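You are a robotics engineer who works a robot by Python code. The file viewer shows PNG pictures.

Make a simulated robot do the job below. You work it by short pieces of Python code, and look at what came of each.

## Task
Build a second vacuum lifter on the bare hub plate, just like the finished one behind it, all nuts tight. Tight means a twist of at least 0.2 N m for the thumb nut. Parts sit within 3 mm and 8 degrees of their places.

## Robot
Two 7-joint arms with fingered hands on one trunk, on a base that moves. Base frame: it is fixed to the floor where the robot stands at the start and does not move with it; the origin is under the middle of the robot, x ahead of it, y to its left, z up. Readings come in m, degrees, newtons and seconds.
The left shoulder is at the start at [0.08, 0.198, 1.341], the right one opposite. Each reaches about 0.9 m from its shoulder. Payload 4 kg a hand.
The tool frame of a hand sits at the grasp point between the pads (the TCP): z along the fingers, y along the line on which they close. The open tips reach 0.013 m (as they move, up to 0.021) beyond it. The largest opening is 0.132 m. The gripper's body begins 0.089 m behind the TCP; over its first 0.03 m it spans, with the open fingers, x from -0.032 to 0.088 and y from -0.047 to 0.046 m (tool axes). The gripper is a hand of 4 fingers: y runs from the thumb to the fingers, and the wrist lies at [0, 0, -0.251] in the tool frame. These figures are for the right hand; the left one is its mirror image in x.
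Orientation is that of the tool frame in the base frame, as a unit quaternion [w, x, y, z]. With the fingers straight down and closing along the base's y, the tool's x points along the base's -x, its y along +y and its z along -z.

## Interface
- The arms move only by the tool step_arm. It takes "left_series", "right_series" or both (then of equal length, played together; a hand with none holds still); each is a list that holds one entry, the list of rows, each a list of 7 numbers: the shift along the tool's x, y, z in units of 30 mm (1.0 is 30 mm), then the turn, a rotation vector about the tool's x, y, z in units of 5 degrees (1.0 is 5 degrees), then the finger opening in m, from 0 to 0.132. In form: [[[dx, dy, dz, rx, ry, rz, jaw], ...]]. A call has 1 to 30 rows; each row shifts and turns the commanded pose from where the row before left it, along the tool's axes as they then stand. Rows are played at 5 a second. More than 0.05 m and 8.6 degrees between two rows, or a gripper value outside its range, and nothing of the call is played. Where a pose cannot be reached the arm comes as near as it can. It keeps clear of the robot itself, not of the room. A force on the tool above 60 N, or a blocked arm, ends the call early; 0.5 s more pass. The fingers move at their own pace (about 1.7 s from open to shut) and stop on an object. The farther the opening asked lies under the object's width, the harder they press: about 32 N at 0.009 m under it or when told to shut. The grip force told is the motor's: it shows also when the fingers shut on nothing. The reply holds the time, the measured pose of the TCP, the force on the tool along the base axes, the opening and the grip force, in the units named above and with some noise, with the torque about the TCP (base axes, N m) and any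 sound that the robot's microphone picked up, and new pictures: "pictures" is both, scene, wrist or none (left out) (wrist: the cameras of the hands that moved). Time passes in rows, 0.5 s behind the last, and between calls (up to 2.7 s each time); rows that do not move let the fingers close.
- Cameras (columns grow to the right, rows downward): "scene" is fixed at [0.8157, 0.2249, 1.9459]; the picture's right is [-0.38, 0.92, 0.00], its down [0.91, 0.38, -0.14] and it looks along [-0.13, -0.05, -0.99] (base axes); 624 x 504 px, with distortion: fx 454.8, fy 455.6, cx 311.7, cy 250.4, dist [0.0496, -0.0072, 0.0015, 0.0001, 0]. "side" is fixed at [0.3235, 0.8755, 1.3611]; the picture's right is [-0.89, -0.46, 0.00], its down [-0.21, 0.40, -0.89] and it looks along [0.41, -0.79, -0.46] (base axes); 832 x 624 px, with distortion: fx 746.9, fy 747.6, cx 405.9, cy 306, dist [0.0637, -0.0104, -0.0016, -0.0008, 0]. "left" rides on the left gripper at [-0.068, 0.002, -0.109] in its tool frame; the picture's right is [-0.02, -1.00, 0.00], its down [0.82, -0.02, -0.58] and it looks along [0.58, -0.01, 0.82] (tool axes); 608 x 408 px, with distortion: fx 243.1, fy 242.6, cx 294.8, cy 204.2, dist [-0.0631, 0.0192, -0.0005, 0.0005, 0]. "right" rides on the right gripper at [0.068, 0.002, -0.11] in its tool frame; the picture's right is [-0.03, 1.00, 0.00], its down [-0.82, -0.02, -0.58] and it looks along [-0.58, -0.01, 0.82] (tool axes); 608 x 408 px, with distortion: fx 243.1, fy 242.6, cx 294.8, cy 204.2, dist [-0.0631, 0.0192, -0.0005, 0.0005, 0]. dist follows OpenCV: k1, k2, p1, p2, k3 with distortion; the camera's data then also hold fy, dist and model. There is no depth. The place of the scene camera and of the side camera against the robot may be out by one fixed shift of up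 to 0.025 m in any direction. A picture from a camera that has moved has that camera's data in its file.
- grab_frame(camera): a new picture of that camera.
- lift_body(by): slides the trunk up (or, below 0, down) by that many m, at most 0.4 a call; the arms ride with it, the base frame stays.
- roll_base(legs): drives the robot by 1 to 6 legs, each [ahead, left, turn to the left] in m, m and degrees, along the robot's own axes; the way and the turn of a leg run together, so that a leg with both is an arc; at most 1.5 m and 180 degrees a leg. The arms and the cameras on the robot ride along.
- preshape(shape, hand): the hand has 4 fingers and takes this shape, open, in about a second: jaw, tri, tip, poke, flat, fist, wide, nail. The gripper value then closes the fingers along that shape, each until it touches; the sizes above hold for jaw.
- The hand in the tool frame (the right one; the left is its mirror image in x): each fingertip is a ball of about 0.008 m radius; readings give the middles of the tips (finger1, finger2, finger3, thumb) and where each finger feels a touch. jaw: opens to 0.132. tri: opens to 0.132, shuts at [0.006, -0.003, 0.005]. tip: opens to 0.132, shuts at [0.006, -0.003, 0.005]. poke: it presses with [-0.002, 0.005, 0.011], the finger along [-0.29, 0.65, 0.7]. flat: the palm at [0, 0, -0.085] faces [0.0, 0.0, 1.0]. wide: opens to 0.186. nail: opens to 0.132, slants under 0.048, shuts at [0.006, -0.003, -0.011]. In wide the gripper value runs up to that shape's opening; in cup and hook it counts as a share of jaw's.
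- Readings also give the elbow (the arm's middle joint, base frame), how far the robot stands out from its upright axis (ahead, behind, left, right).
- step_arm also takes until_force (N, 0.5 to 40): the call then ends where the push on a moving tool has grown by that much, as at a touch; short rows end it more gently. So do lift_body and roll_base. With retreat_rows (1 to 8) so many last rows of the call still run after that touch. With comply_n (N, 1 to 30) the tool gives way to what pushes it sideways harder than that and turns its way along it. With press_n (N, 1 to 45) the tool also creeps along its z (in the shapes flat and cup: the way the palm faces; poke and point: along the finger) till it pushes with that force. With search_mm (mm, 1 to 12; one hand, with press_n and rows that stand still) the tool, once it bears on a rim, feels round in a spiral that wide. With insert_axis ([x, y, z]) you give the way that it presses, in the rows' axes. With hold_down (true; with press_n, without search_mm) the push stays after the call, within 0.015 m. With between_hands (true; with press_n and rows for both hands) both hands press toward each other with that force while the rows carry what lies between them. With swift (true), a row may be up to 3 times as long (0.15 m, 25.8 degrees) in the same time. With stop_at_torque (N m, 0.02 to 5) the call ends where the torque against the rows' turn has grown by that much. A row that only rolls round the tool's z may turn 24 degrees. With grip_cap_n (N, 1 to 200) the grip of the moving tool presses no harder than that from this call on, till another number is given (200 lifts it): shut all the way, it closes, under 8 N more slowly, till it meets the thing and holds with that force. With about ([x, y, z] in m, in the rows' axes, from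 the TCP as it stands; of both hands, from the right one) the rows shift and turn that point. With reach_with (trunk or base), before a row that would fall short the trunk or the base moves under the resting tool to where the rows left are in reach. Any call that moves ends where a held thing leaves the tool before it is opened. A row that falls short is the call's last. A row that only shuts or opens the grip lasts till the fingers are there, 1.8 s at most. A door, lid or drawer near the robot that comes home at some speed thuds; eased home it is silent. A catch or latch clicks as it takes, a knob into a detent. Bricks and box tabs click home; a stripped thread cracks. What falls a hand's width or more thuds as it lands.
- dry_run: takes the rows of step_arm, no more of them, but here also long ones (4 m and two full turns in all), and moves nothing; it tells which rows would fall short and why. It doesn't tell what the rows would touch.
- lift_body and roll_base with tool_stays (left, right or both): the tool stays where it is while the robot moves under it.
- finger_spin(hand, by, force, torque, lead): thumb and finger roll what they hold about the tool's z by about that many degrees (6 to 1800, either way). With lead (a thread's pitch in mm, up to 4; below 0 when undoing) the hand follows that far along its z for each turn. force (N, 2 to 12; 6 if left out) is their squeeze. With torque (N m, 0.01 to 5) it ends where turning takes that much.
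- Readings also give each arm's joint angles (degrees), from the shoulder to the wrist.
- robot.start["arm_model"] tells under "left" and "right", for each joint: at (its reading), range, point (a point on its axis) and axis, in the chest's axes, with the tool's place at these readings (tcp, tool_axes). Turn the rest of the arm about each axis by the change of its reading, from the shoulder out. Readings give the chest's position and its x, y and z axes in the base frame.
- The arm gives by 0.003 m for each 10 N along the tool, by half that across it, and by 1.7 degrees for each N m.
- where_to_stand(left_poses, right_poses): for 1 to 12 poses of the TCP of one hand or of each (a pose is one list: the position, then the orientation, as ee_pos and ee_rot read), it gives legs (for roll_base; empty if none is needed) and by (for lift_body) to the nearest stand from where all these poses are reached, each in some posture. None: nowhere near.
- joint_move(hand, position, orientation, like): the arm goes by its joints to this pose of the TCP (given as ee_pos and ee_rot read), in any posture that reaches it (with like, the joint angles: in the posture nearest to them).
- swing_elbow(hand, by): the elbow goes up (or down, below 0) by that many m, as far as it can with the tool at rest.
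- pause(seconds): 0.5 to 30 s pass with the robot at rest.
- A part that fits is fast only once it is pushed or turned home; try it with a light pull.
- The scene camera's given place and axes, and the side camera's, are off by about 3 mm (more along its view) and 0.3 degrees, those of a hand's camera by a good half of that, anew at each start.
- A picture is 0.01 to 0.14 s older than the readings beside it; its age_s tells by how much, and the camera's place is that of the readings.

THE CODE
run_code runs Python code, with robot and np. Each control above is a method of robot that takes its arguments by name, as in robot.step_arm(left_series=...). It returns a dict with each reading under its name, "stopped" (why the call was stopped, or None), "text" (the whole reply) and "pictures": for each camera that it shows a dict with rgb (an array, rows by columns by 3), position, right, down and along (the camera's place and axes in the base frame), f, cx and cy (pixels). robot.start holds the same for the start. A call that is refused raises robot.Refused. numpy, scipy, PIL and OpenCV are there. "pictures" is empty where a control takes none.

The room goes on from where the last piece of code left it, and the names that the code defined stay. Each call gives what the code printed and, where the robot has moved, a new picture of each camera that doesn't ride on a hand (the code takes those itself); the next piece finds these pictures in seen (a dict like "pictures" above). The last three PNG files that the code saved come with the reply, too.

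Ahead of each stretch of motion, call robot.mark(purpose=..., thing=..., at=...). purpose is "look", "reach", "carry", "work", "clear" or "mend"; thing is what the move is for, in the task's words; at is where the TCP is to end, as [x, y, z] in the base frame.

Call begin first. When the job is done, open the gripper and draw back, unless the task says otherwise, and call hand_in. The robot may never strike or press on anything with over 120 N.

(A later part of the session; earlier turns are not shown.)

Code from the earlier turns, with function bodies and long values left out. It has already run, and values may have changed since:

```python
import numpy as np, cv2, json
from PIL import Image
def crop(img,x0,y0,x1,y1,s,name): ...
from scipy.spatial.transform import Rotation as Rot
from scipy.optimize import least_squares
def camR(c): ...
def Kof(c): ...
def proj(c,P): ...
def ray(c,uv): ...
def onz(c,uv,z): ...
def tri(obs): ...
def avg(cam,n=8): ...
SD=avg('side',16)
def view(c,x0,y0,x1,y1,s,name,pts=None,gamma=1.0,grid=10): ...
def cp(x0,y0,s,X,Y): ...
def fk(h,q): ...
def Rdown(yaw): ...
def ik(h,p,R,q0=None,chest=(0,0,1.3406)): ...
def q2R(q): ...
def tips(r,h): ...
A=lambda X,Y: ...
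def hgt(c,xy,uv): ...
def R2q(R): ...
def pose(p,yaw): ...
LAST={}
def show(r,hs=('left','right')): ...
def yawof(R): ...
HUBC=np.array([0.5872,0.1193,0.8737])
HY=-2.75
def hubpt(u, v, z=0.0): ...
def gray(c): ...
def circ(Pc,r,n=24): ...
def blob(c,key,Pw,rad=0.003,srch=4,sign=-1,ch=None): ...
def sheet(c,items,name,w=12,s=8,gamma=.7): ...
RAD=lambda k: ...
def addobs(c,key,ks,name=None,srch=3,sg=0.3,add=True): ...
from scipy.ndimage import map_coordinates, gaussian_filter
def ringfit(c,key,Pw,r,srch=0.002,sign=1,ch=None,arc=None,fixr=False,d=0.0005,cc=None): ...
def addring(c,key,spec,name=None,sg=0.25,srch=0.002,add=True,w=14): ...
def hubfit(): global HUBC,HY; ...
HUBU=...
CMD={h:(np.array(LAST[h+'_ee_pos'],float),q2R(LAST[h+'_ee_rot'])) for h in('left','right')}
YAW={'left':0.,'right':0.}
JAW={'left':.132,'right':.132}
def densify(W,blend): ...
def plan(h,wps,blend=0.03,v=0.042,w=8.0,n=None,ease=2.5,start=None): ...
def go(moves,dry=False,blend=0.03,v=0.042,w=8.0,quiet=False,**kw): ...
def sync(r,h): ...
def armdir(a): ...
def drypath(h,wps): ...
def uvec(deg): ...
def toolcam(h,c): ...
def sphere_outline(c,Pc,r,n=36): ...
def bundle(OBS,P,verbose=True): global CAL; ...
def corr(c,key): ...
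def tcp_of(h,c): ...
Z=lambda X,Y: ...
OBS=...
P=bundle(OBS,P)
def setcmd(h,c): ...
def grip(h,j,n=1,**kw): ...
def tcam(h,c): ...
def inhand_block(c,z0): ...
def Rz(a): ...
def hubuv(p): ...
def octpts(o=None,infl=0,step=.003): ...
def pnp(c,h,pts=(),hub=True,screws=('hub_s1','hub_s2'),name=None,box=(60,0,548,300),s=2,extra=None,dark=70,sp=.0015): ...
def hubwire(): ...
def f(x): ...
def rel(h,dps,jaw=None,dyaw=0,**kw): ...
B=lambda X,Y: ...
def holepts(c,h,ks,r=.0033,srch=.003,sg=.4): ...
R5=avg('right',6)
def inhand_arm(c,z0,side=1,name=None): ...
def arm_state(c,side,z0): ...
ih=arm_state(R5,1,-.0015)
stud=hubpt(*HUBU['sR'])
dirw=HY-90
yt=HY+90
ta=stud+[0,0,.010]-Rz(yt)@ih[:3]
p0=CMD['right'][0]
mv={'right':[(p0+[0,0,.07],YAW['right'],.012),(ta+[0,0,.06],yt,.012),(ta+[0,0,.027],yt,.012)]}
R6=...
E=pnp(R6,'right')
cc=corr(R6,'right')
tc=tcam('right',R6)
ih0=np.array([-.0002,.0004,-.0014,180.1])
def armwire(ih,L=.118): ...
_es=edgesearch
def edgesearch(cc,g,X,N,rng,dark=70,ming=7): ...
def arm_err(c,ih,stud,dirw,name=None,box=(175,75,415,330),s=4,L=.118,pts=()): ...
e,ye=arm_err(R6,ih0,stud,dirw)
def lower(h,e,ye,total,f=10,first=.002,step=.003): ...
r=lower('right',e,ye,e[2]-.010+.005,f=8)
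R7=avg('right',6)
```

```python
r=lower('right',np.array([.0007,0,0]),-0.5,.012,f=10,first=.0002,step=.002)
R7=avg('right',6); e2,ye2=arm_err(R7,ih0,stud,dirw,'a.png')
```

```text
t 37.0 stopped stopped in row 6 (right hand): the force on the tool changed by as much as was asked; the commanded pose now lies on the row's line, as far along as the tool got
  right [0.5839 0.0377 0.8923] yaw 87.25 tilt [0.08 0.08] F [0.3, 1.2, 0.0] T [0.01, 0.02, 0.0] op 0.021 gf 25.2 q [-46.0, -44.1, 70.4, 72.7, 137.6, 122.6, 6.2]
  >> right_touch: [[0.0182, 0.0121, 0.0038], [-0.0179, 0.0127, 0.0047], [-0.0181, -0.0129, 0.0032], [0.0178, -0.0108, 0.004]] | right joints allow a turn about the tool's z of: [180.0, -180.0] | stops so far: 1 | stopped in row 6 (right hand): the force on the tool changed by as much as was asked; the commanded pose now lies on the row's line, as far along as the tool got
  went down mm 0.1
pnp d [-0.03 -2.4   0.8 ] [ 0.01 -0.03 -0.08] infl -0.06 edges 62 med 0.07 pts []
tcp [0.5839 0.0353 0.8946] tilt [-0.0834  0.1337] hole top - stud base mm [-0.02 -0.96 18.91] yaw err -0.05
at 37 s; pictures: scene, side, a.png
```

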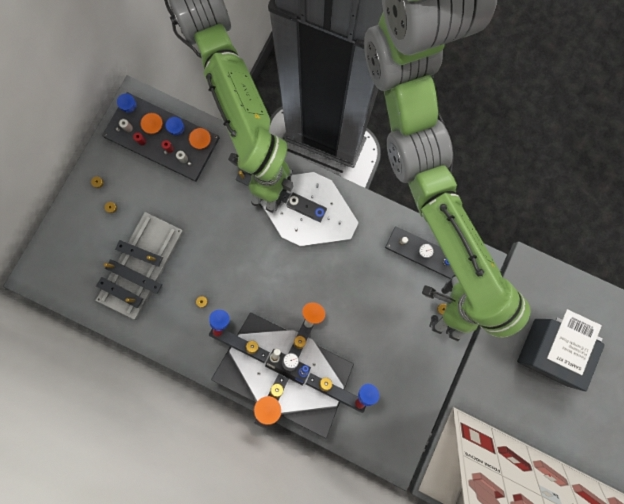

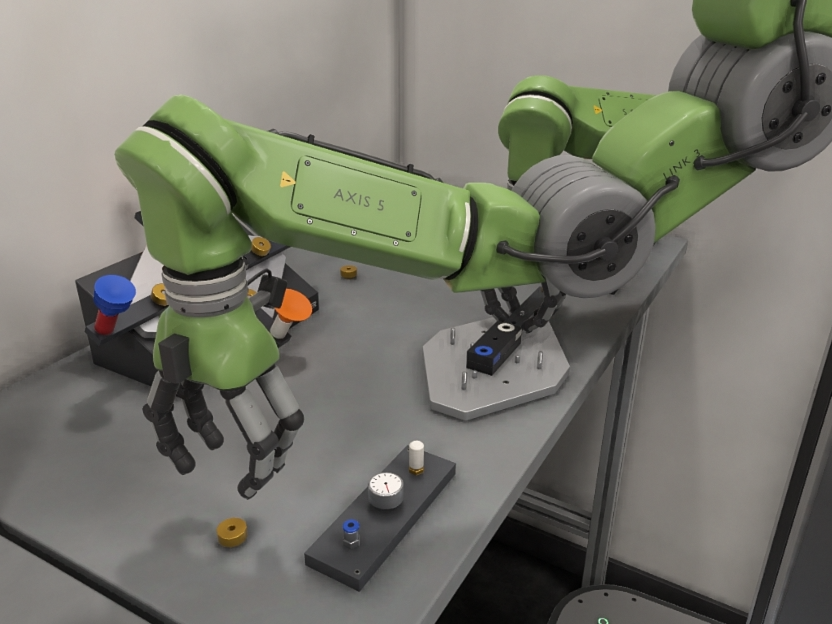

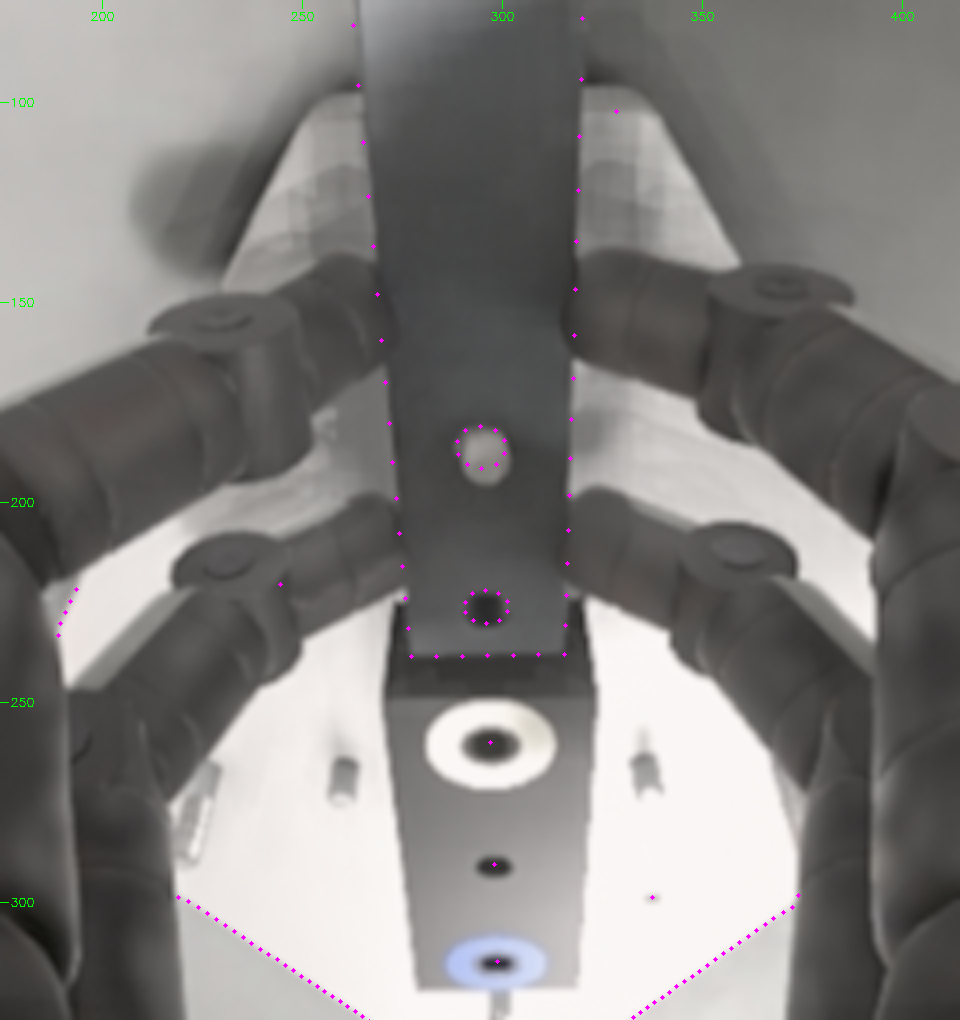

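```python
robot.mark(purpose='work',thing='first long arm',at=[float(x) for x in ta])
r=rel('right',[[0,0,0]]*4,press_n=14,search_mm=1.5)
R7=avg('right',6); e2,ye2=arm_err(R7,ih0,stud,dirw,'a.png')
```

```text
t 39.9 stopped stopped in row 4 (right hand): it sank and bears again, or is held from two sides; the commanded pose is now the measured one
  right [0.5838 0.0379 0.8888] yaw 87.32 tilt [-0.69 -1.61] F [-0.1, -1.4, 1.3] T [0.06, -0.06, -0.03] op 0.0214 gf 25.2 q [-46.8, -42.1, 70.1, 70.2, 135.9, 124.1, 6.1]
  >> left_mean force: [-0.13, -0.01, -0.07] | right_mean force: [-0.59, 1.14, 5.96] | right_touch: [[0.018, 0.0122, 0.0035], [-0.0194, 0.0118, 0.0037], [-0.0192, -0.0122, 0.0039], [0.0182, -0.0119, 0.0037]] | right joints allow a turn about the tool's z of: [180.0, -180.0] | the right tool went since the first touch: [-0.0001, 0.0007, -0.0051] | stops so far: 1 | stopped in row 4 (right hand): it sank and bears again, or is held from two sides; the commanded pose is now the measured one
pnp d [-0.43 -2.13  0.74] [ 0.02 -0.03 -0.07] infl -0.04 edges 45 med 0.07 pts []
tcp [0.5839 0.0359 0.8893] tilt [-0.7816 -1.6634] hole top - stud base mm [-0.01 -0.39 13.61] yaw err -0.21
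at 40 s; pictures: scene, side, a.png
```

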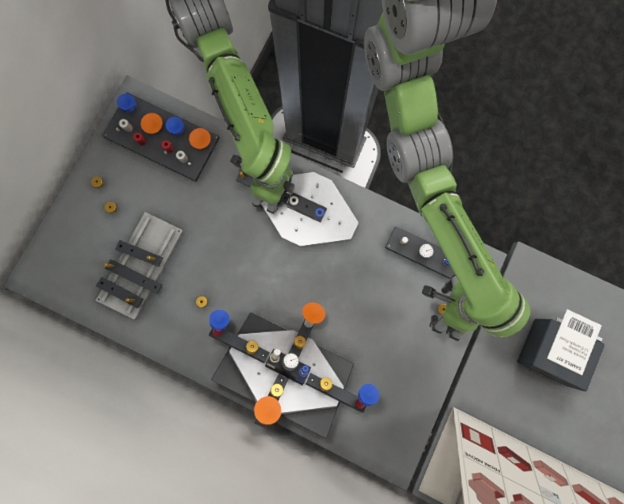

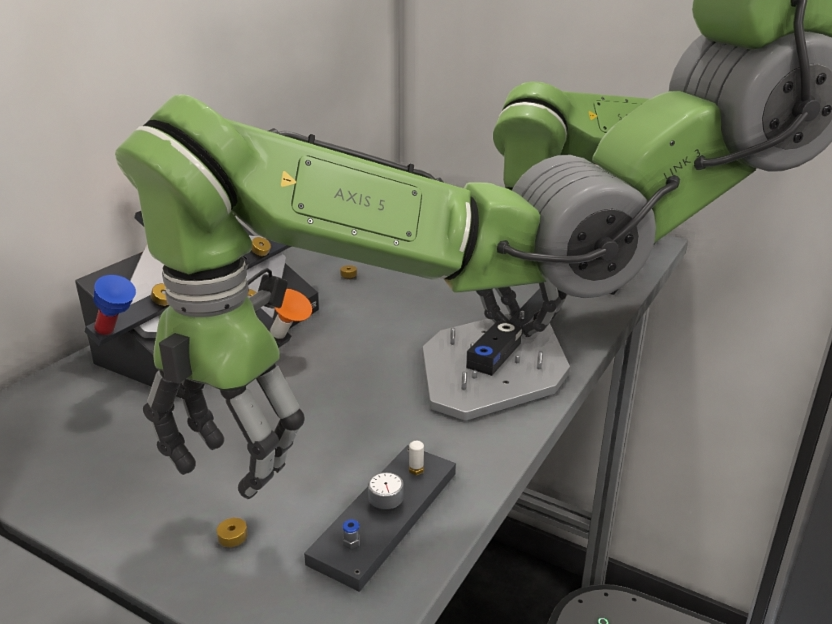

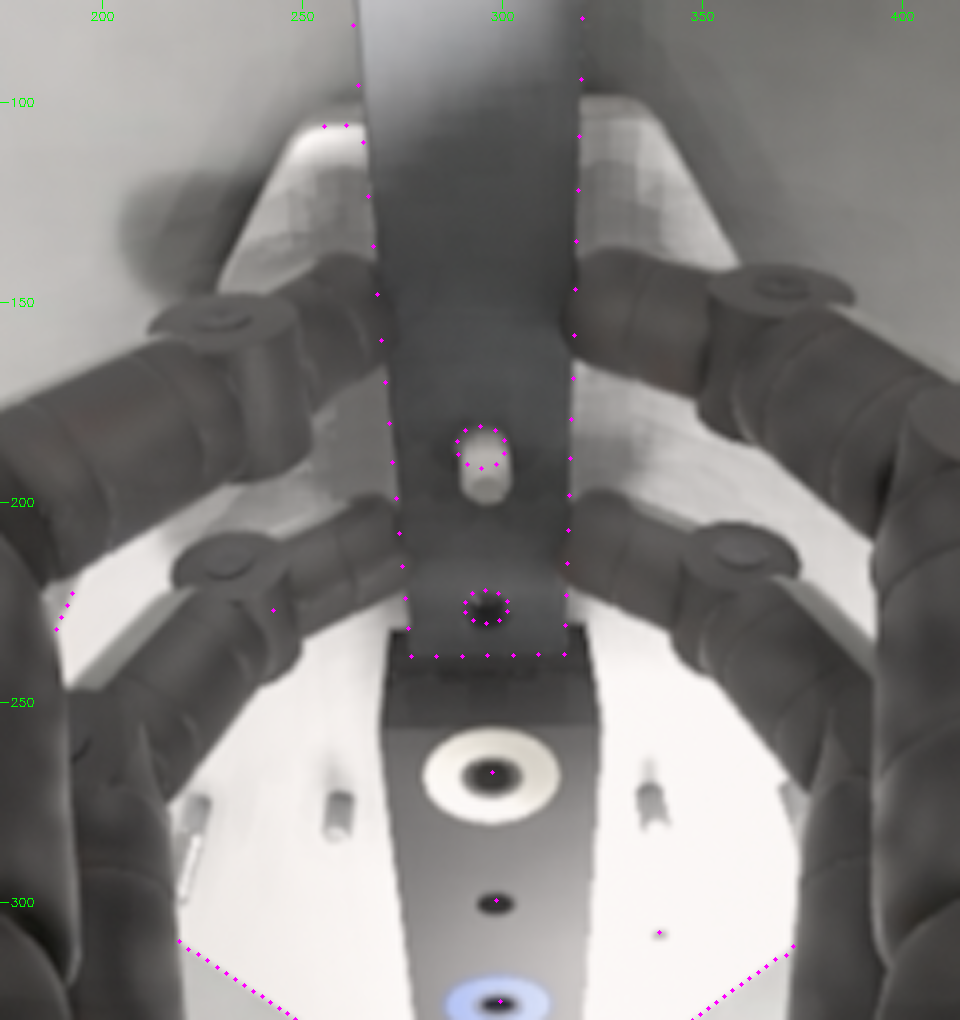

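```python
def widths(c,rows=(8,25,45,65,85,110,125,175,190)):
    g=gray(c); out=[]
    for y in rows:
        pr=g[y-2:y+3].mean(0); d=np.abs(gaussian_filter(pr,.8,order=1)); e=[]
        xl=257+ (y/190)*16; xr=321-(y/190)*4
        for x in(xl,xr):
            a=int(x)-4; j=a+np.argmax(d[a:a+9]); w=np.clip(d[j-2:j+3]-d[j]*.4,0,None); e.append(j+w@np.arange(-2,3)/w.sum())
        out.append(e)
    return np.array(out)
for c in (R5,R6,R7): w=widths(c); print(np.round(w[:,1]-w[:,0],1),np.round(w.mean(1),1))
SDn=avg('side',8); view(SDn,480,275,580,360,10,'a.png',gamma=.6)
```

```text
[65.4 63.9 62.9 59.6 57.  53.7 51.7 46.1 44. ] [288.3 289.  288.3 290.6 291.2 291.8 292.5 293.6 294.8]
[64.7 60.3 57.1 58.3 55.6 53.6 51.5 45.6 43.8] [288.9 289.3 290.  291.6 292.6 292.3 293.  294.5 295.1]
[63.4 56.5 53.7 51.2 49.2 53.7 51.2 46.1 43.6] [290.3 288.2 288.8 289.1 290.  292.7 293.2 294.6 295.3]
at 40 s; pictures: a.png
```

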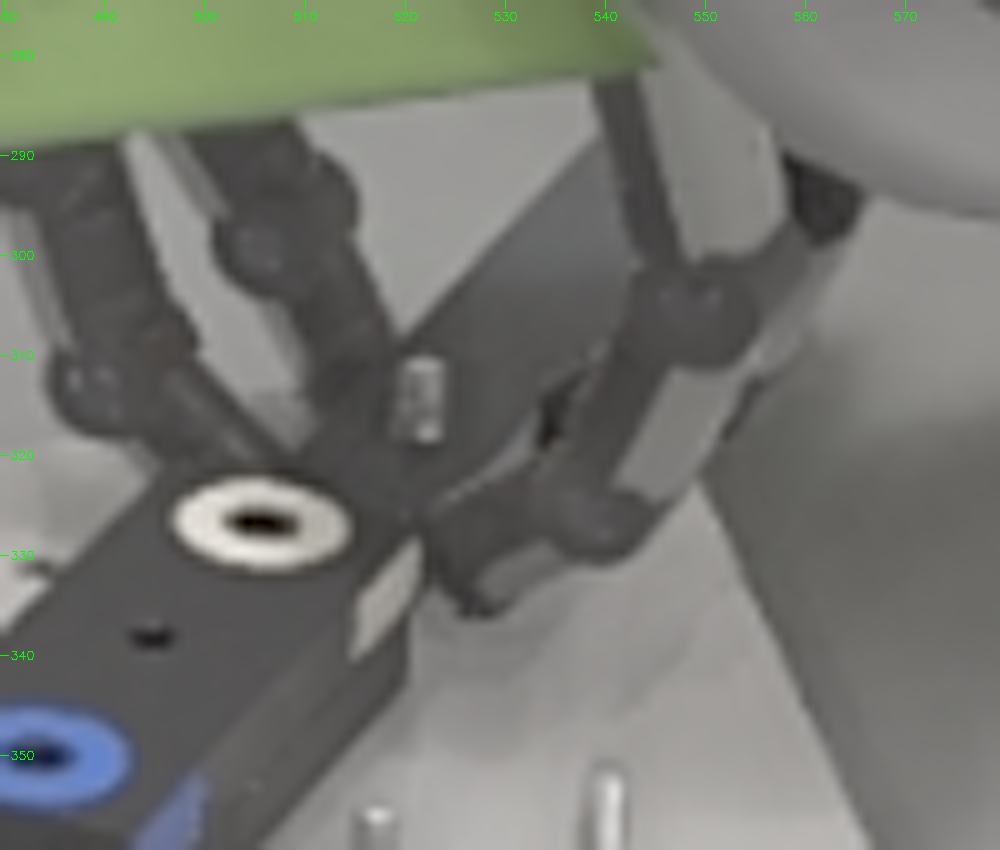

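```python
sd=corr(SD,'side'); p,Rt=tcp_of('right',R7)
tp_=p+np.array(r['right_fingertips'])@Rt.T; print(tp_[:,2]-HUBC[2],[hubuv(t)*1000 for t in tp_])
pts=np.vstack([sphere_outline(sd,t,.008,20) for t in tp_]+[proj(sd,[[t[0],t[1],HUBC[2]] for t in tp_])]+[proj(sd,[hubpt(-.0853,0,z) for z in(0,.01,.022)])])
view(SDn,495,295,555,345,16,'a.png',gamma=.6,pts=pts)
```

```text
[0.012  0.0106 0.0102 0.0118] [array([-103.1634,  -16.6072]), array([-67.2894, -16.8322]), array([-67.1711,  16.9663]), array([-103.834 ,   16.2899])]
at 40 s; pictures: a.png
```

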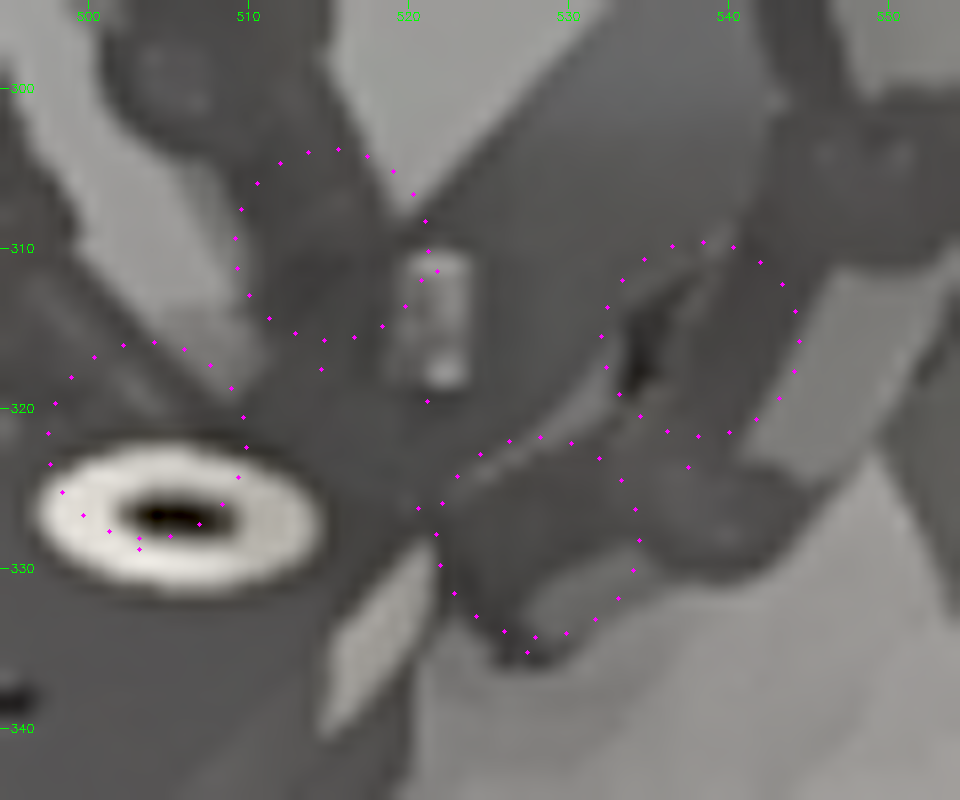

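```python
robot.mark(purpose='clear',thing='first long arm',at=[float(x) for x in CMD['right'][0]])
r=grip('right',0.032)
R8=avg('right',6); SDn=avg('side',8)
pnp(R8,'right'); cc=corr(R8,'right')
a=view(SDn,495,295,555,345,12,None,gamma=.6,pts=proj(sd,[hubpt(-.0853,0,z) for z in(0,.01,.022)]))
ihs=np.r_[hubpt(-.0853,0,.010),HY-90]
b=view(R8,230,130,360,280,4,None,gamma=.6,pts=proj(cc,armwire(ihs)))
Image.fromarray(np.hstack([a,b])).save('a.png')
```

```text
t 41.2 stopped None
  right [0.5842 0.038  0.8888] yaw 87.23 tilt [-0.69 -1.93] F [-0.7, 0.4, 2.0] T [0.04, 0.0, 0.02] op 0.0333 gf 0.1 q [-46.8, -41.8, 70.1, 69.9, 135.8, 124.3, 6.0]
  >> left_mean force: [-0.12, -0.07, -0.09] | right_mean force: [-0.41, -0.13, 1.89] | right_touch: [-, [-0.0231, 0.0213, 0.0135], [-0.0228, -0.0199, 0.0131], -] | right joints allow a turn about the tool's z of: [180.0, -180.0] | stops so far: 1
  tips [[0.0176, 0.0217, 0.0033], [-0.0177, 0.0223, 0.0039], [-0.0179, -0.0202, 0.0044], [0.0177, -0.0221, 0.0042]]
pnp d [-0.2  -1.6   1.18] [ 0.05 -0.03 -0.05] infl 0.02 edges 56 med 0.09 pts []
at 41 s; pictures: scene, side, a.png
```

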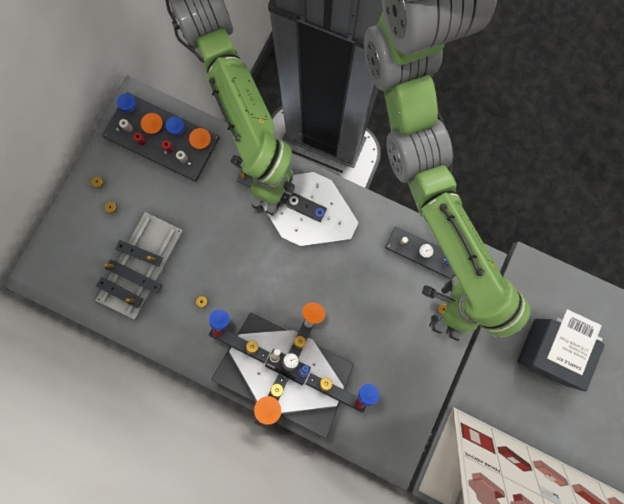

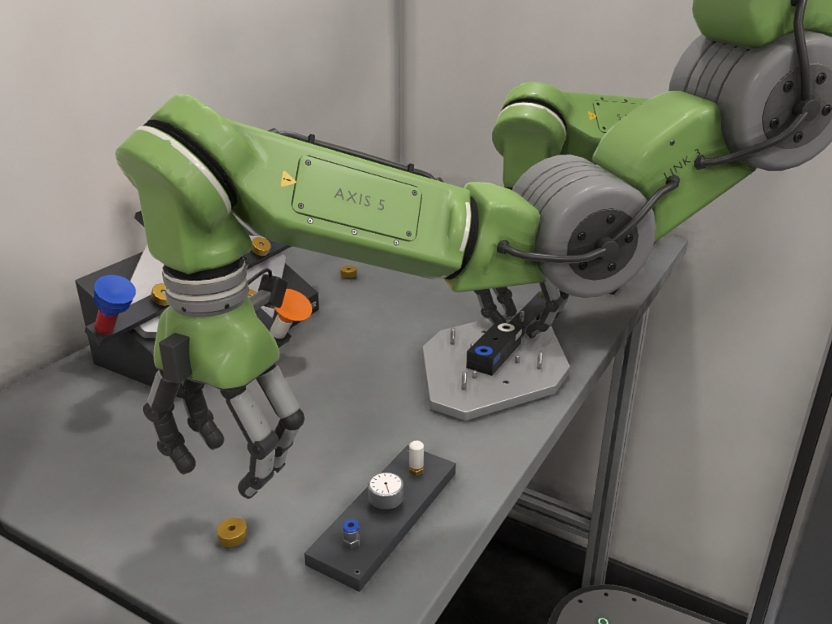

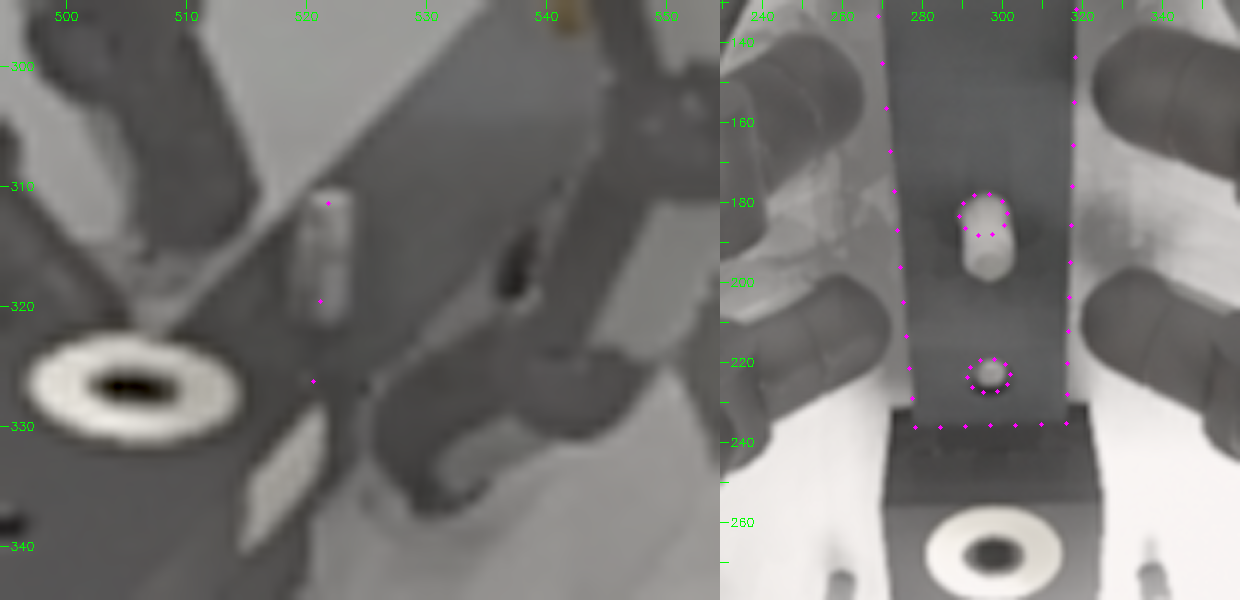

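```python
setcmd('right',R8)
for k in('a1_h0','a1_h1','a1_p'): OBS[:]=OBS  # a1 has moved; its map entries are no longer landmarks
y3=armdir('a3'); g3=P['a3_h1']+uvec(y3)*.0015; g3[2]=0.8935
p0=CMD['right'][0]
mv={'right':[(p0+[0,0,.075],YAW['right']-3,.032),(g3+[-.02,.012,.072],y3+10,.031),(g3+[0,0,.055],y3,.031)]}
r=go(mv,dry=True,blend=.03,w=8.3)
if 'every row' in r['text']:
    robot.mark(purpose='reach',thing='second long arm',at=[float(x) for x in g3])
    r=go(mv,blend=.03,w=8.3)
    R9=avg('right',6)
    pnp(R9,'right',holepts(R9,'right',['a3_h0','a3_h1','a2_h0','a2_h1','a4_h0','a4_h1']),hub=False); p,Rt=tcp_of('right',R9); print((p-g3)*1000,yawof(Rt)-y3,np.degrees(Rt[:2,2]))
    view(R9,100,0,500,300,2,'a.png',pts=proj(corr(R9,'right'),list(P.values())),grid=50,gamma=.7)
```

```text
26 rows: every row is in reach
right fingertips at the last pose, as now bent (base frame): [[0.912, -0.134, 0.944], [0.91, -0.17, 0.944], [0.867, -0.167, 0.943], [0.868, -0.131, 0.943]]
t 46.7 stopped None
  right [ 0.8883 -0.1512  0.9488] yaw -93.49 tilt [0.01 0.32] F [0.1, -0.5, 0.1] T [-0.03, 0.02, -0.02] op 0.0315 gf 0.2 q [-2.8, 20.9, 27.1, 59.1, 129.2, 136.1, 135.3]
  >> right joints allow a turn about the tool's z of: [40.0, -320.0] | stops so far: 1
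  err mm [-0.7  1.4  0.3] rows 26
a3_h0 [0.4 1.1] r3.6 q4.1; a3_h1 [0.5 1. ] r3.4 q2.9; a2_h0 [0.7 1.8] r2.9 q2.9; a2_h1 [2.7 4. ] r3.9 q1.2; a4_h0 [-0.1  0.8] r2.7 q2.9; a4_h1 [0.5 3.2] r1.5 q1.6; 
pnp d [-0.36 -0.74  0.73] [-0.03  0.02  0.02] infl 0.00 edges 0 med 0.00 pts [ 0.2  0.3 -0.3 -0.5  0.   0.4]
[ 0.213   0.5354 55.5419] -0.04968542459904768 [0.219  0.2502]
at 47 s; pictures: scene, side, a.png
```

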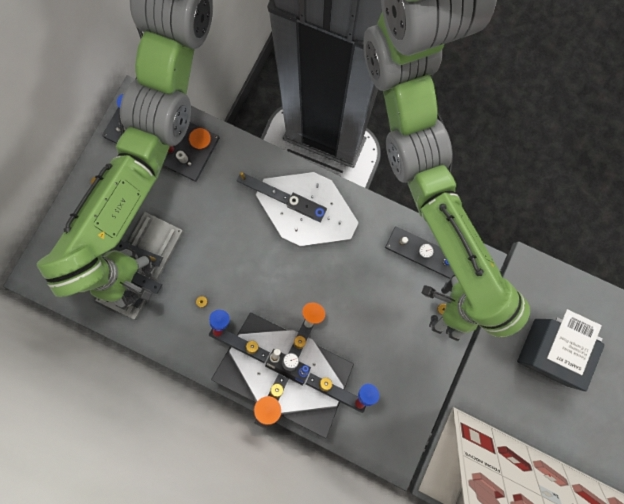

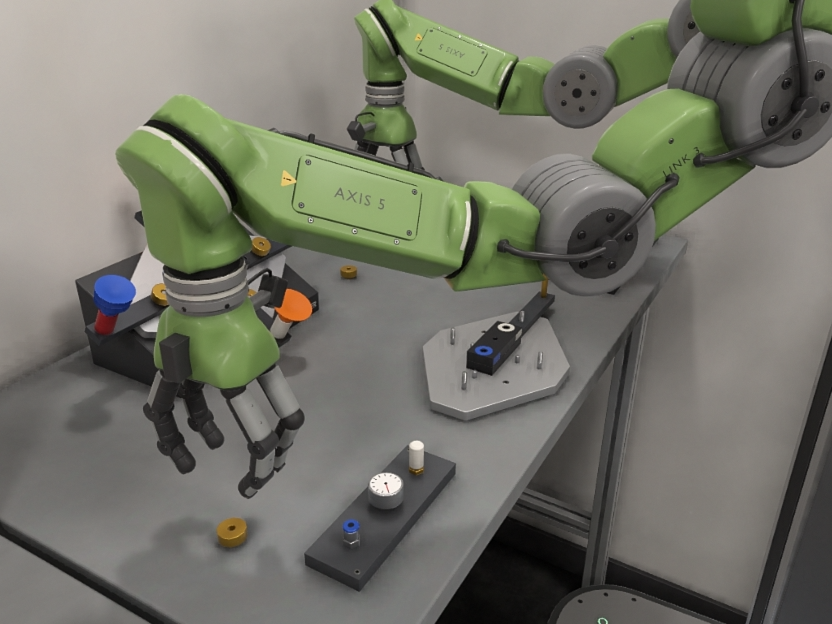

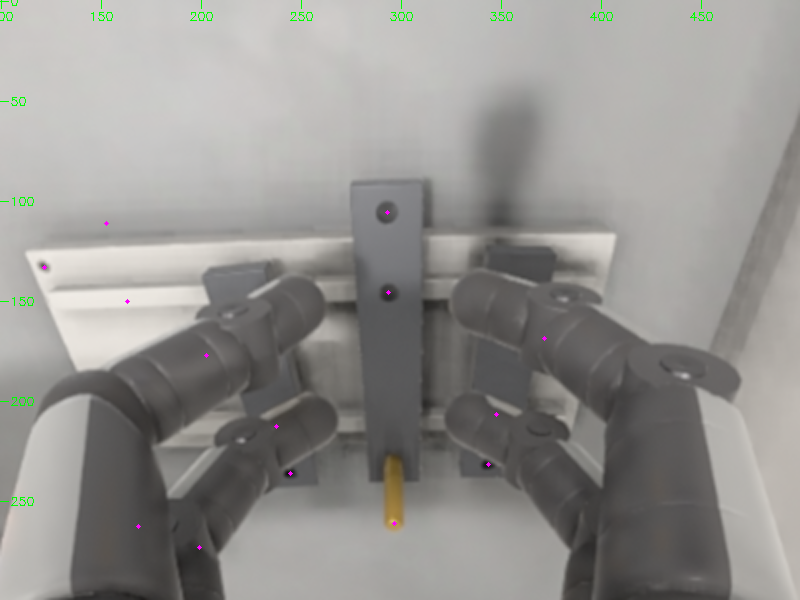

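```python
def armpick(g,y,c):
    setcmd('right',c); CMD['right']=(CMD['right'][0],Rdown(YAW['right']))
    r=go({'right':[(g,y,.0285)]},v=.02)
    if r['stopped']: return r
    return grip('right',0.012)
r=armpick(g3,y3,R9)
R10=avg('right',6)
pnp(R10,'right',holepts(R10,'right',['a2_h0','a4_h0','a3_h0','a3_h1']),hub=False); p,Rt=tcp_of('right',R10); print(p,r['right_ee_pos'])
ih=arm_state(R10,-1,.8916-p[2])
view(R10,200,80,400,330,3,'a.png',pts=proj(tcam('right',R10),armwire(ih)),grid=50,gamma=.6)
```

```text
t 48.3 stopped None
  right [ 0.8882 -0.1511  0.8932] yaw -93.40 tilt [0.09 0.24] F [-0.1, 0.3, 1.1] T [-0.03, -0.04, -0.02] op 0.0296 gf 0.0 q [-2.8, 23.0, 18.3, 57.9, 137.8, 122.7, 143.7]
  >> right_touch: [-, [-0.0188, 0.0392, -0.0001], -, -] | right joints allow a turn about the tool's z of: [30.0, -330.0] | stops so far: 1
  err mm [-0.8  1.5 -0.3] rows 6
t 49.5 stopped None
  right [ 0.8884 -0.1512  0.8912] yaw -93.40 tilt [0.09 0.24] F [0.1, 0.1, -0.1] T [0.08, -0.01, 0.02] op 0.0208 gf 25.0 q [-2.8, 22.9, 18.3, 57.9, 137.9, 122.6, 143.7]
  >> left_mean force: [0.15, -0.05, -0.08] | right_mean force: [-0.09, -0.06, 0.42] | right_touch: [[0.0174, 0.0118, 0.0045], [-0.0187, 0.0116, 0.0037], [-0.0176, -0.0115, 0.0042], [0.0179, -0.0116, 0.0035]] | right joints allow a turn about the tool's z of: [30.0, -330.0] | stops so far: 1
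  tips [[0.0183, 0.0172, 0.0052], [-0.0177, 0.0168, 0.0041], [-0.0183, -0.0173, 0.0042], [0.0181, -0.0163, 0.0036]]
a2_h0 [1.4 3. ] r3.2 q3.2; a4_h0 [1.3 2.6] r3.2 q3.1; a3_h0 [1.3 1.6] r3.6 q4.4; a3_h1 [1.4 1.4] r3.3 q3.2; 
pnp d [-1.3  -1.21  0.71] [-0.06  0.03  0.03] infl 0.00 edges 0 med 0.00 pts [ 1.7  0.9 -0.9  0.3  0.2  0.1 -0.3 -1.7]
[ 0.8887 -0.1527  0.8925] [0.8884, -0.1512, 0.8912]
[-1.31  0.33 -0.88] 3.36 3.2
[-29.7    0.43  -0.88] 3.62 4.4
arm in hand [-1.98  0.35  0.08] -0.18
at 50 s; pictures: scene, side, a.png
```

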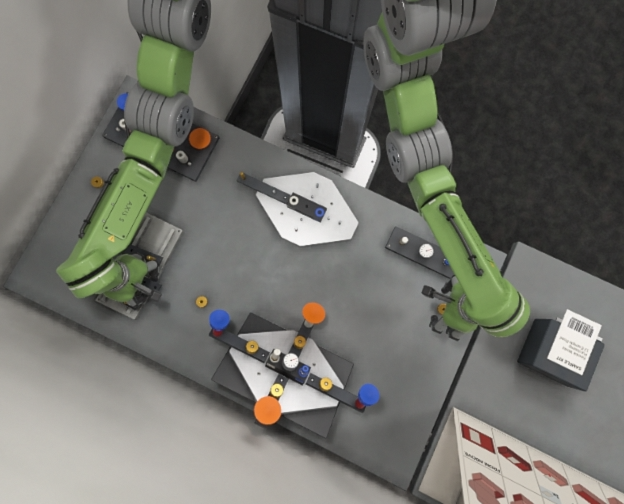

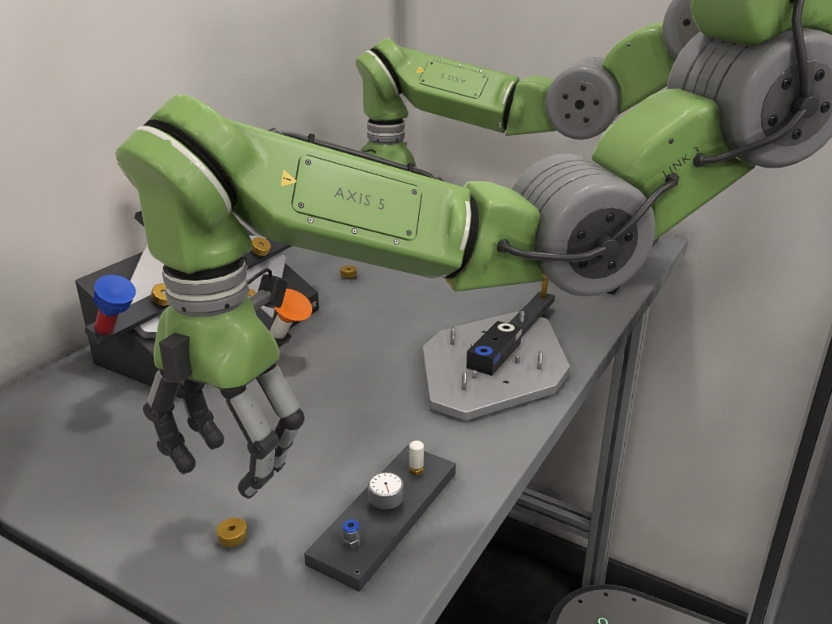

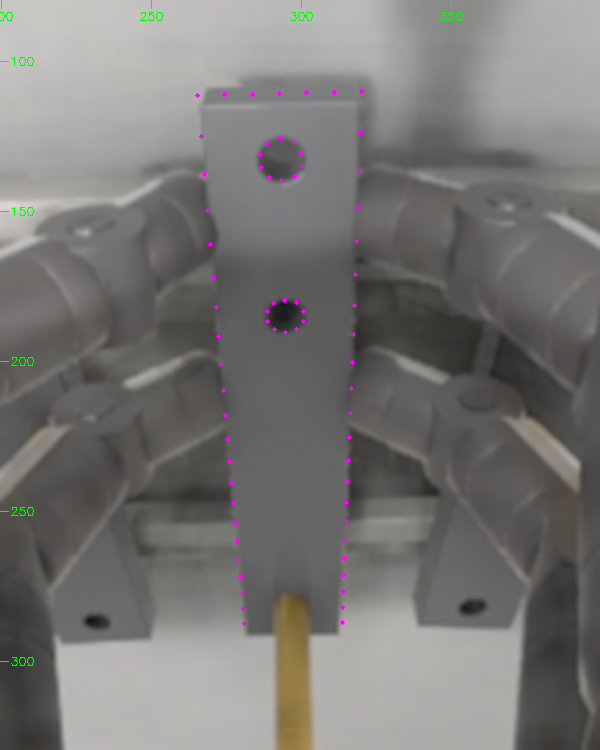

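```python
setcmd('right',R10); CMD['right']=(CMD['right'][0],Rdown(YAW['right']))
ih0=np.array([-.0016,.00035,-.0004,-.18])
stud=hubpt(*HUBU['sL']); dirw=HY+90; yt=dirw-ih0[3]
ta=stud+[0,0,.010]-Rz(yt)@ih0[:3]; p0=CMD['right'][0]
mv={'right':[(p0+[0,0,.075],YAW['right'],.012),([.71,-.02,.967],0,.012),(ta+[0,0,.07],yt,.012),(ta+[0,0,.026],yt,.012)]}
r=go(mv,dry=True,blend=.03,v=.035,w=8.3)
if 'every row' in r['text']:
    robot.mark(purpose='carry',thing='second long arm',at=[float(x) for x in ta])
    r=go(mv,blend=.03,v=.035,w=8.3)
    R11=avg('right',6); e,ye=arm_err(R11,ih0,stud,dirw,'a.png',box=(120,0,470,320),s=3)
```

```text
27 rows: every row is in reach
right fingertips at the last pose, as now bent (base frame): [[0.573, 0.192, 0.904], [0.574, 0.228, 0.905], [0.608, 0.226, 0.905], [0.606, 0.19, 0.905]]
t 55.3 stopped None
  right [0.5903 0.2091 0.9094] yaw 87.89 tilt [0.17 0.32] F [-1.0, 0.4, -0.3] T [-0.03, 0.0, -0.03] op 0.0208 gf 25.0 q [-61.1, -4.4, 50.1, 55.1, 136.0, 125.1, 19.3]
  >> right_touch: [[0.0182, 0.0123, 0.0046], [-0.0177, 0.0126, 0.0046], [-0.0179, -0.0122, 0.0039], [0.0184, -0.012, 0.004]] | right joints allow a turn about the tool's z of: [160.0, -200.0] | stops so far: 1
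  err mm [-1.4  1.  -1.3] rows 27
pnp d [-0.53 -1.    0.34] [-0.01  0.02  0.18] infl -0.33 edges 57 med 0.05 pts [-0.4 -0.3]
tcp [0.5909 0.2075 0.9101] tilt [-0.0553  0.3303] hole top - stud base mm [-0.71 -0.54 35.37] yaw err 0.49
at 55 s; pictures: scene, side, a.png
```

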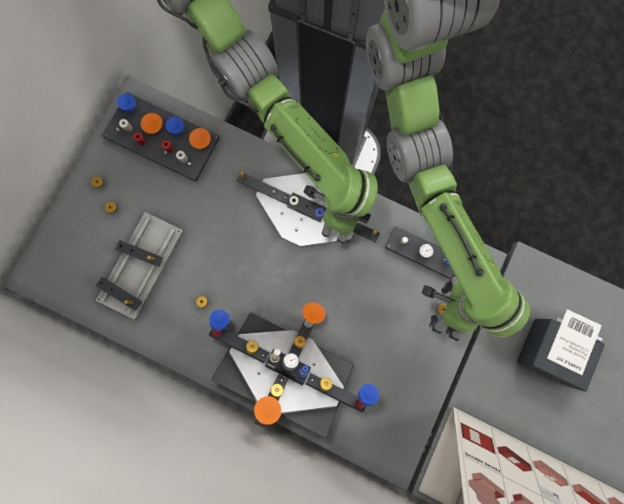

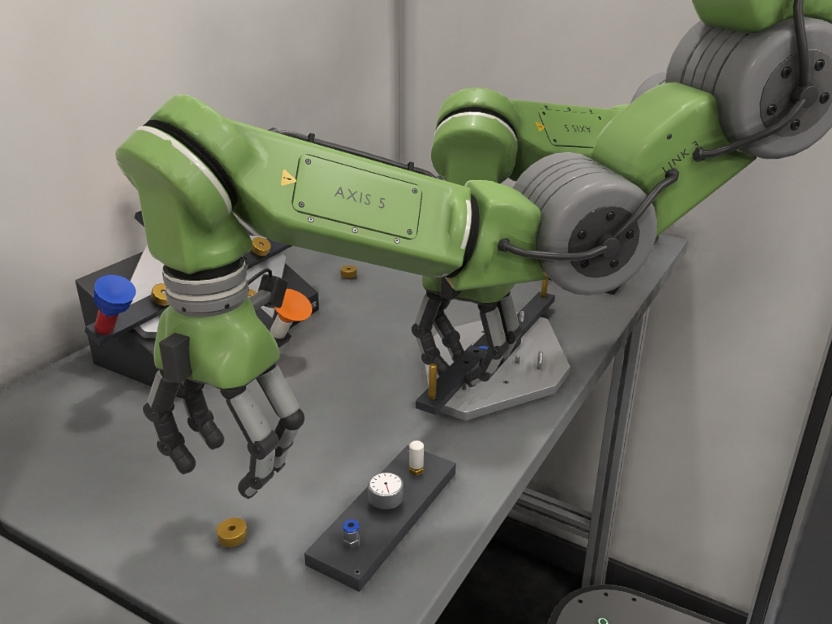

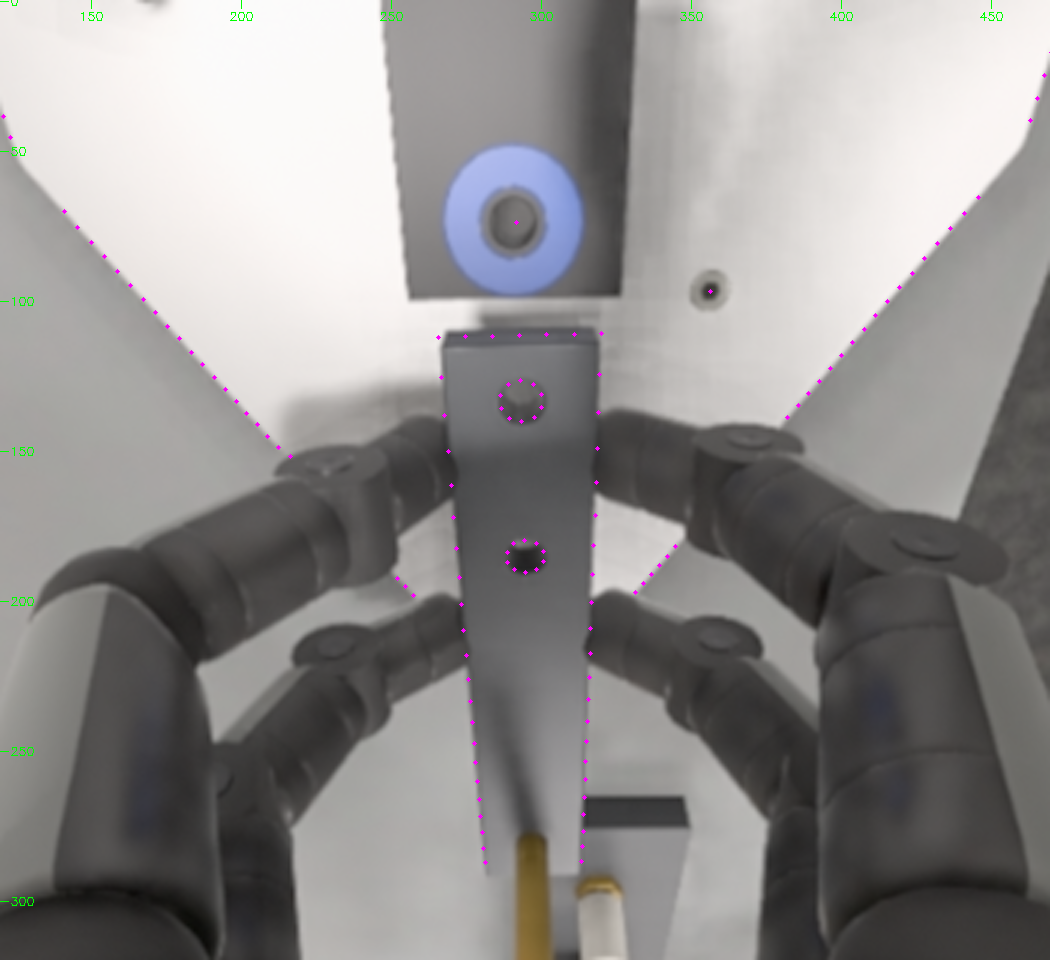

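```python
r=lower('right',np.array([-.0004,-.0005,0]),.25,e[2]-.010,f=4)
R12=avg('right',6); e2,ye2=arm_err(R12,ih0,stud,dirw,'a.png',box=(170,20,420,260),s=3)
```

```text
t 57.6 stopped stopped in row 9 (right hand): the force on the tool changed by as much as was asked; the commanded pose now lies on the row's line, as far along as the tool got
  right [0.5909 0.2093 0.892 ] yaw 87.25 tilt [0.08 0.08] F [-0.2, -2.3, 0.9] T [-0.02, 0.04, -0.04] op 0.0209 gf 25.3 q [-61.2, -2.9, 46.9, 54.6, 138.0, 121.8, 22.0]
  >> right_touch: [[0.0186, 0.0116, 0.0041], [-0.0186, 0.0119, 0.0044], [-0.0184, -0.0125, 0.0039], [0.0188, -0.0114, 0.0037]] | right joints allow a turn about the tool's z of: [150.0, -200.0] | stops so far: 1 | stopped in row 9 (right hand): the force on the tool changed by as much as was asked; the commanded pose now lies on the row's line, as far along as the tool got
  went down mm 17.4
pnp d [-0.62 -0.43 -0.23] [0.   0.03 0.14] infl -0.34 edges 51 med 0.04 pts [-0.5 -0.3]
tcp [0.5913 0.2086 0.893 ] tilt [-0.1387  0.1577] hole top - stud base mm [-0.39  0.55 18.3 ] yaw err -0.17
at 58 s; pictures: scene, side, a.png
```

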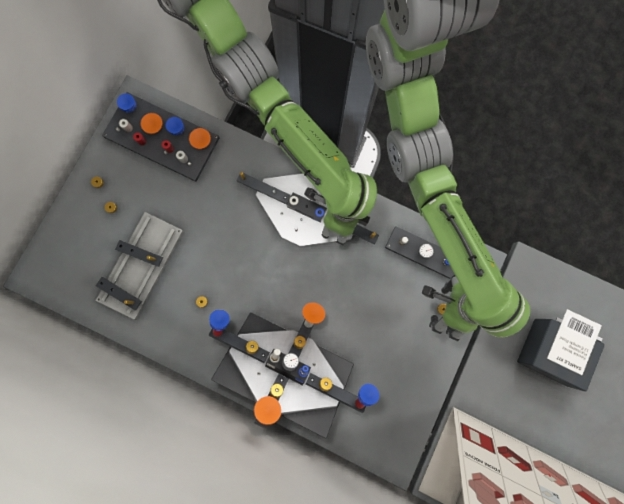

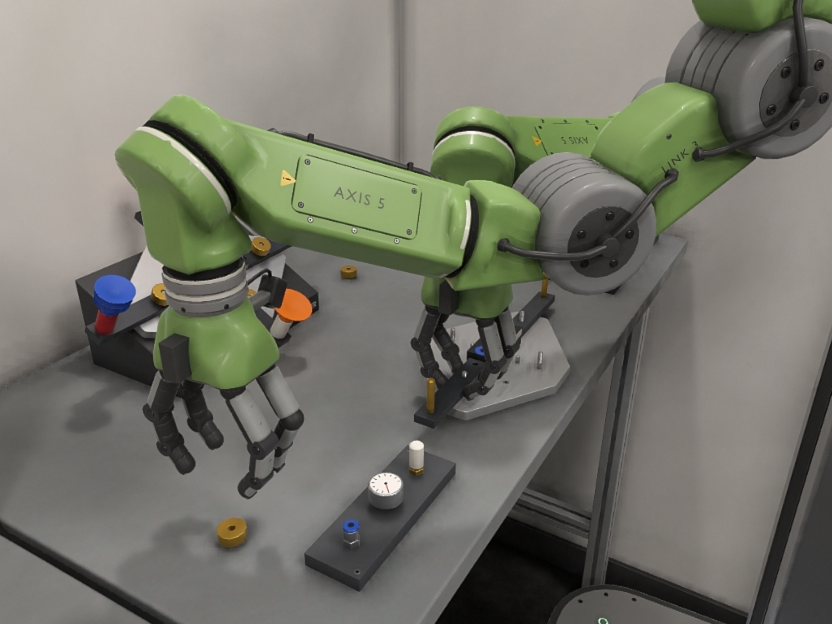

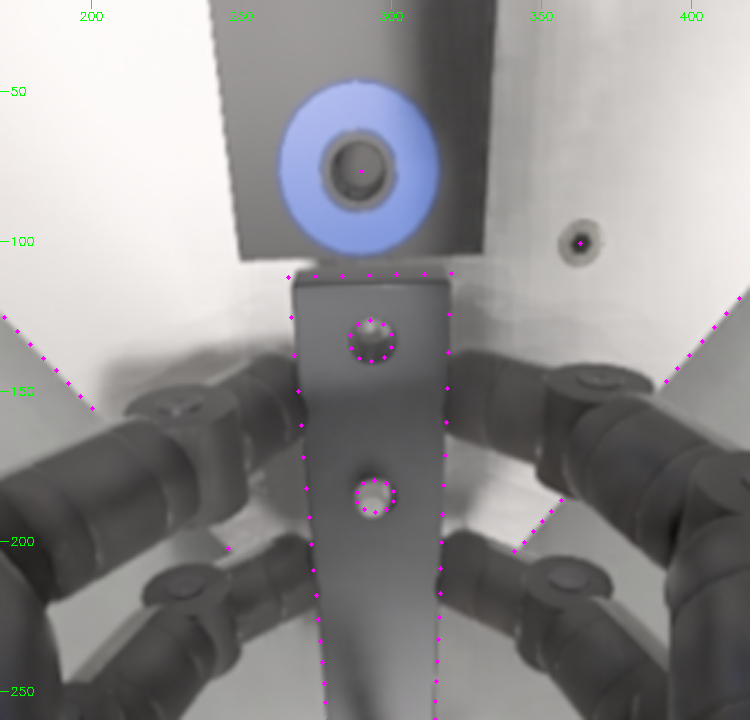

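```python
robot.mark(purpose='work',thing='second long arm',at=[float(x) for x in ta])
r=rel('right',[[0,0,0]]*4,press_n=10,search_mm=1.0)
R12=avg('right',6); e2,ye2=arm_err(R12,ih0,stud,dirw,'a.png',box=(170,20,420,260),s=3)
```

```text
t 74.6 stopped None
  right [0.5915 0.2099 0.8882] yaw 87.80 tilt [-0.99 -0.95] F [-0.8, 0.4, 0.7] T [-0.02, 0.01, 0.01] op 0.0215 gf 25.2 q [-60.8, -1.4, 45.6, 53.6, 137.9, 122.7, 20.6]
  >> left_mean force: [-0.02, -0.01, 0.06] | right_mean force: [0.12, -0.3, 3.84] | right_touch: [[0.0179, 0.012, 0.0049], [-0.0181, 0.0117, 0.0041], [-0.0196, -0.0122, 0.0051], [0.0177, -0.0113, 0.0037]] | right joints allow a turn about the tool's z of: [150.0, -200.0] | the right tool went since the first touch: [0.0002, -0.001, -0.0037] | stops so far: 1
pnp d [-0.6  -0.25  0.28] [0.02 0.02 0.14] infl -0.43 edges 49 med 0.06 pts [-0.3 -0.3]
tcp [0.5916 0.208  0.8887] tilt [-1.0685 -0.8829] hole top - stud base mm [-0.02 -0.12 14.06] yaw err 0.40
at 75 s; pictures: scene, side, a.png
```

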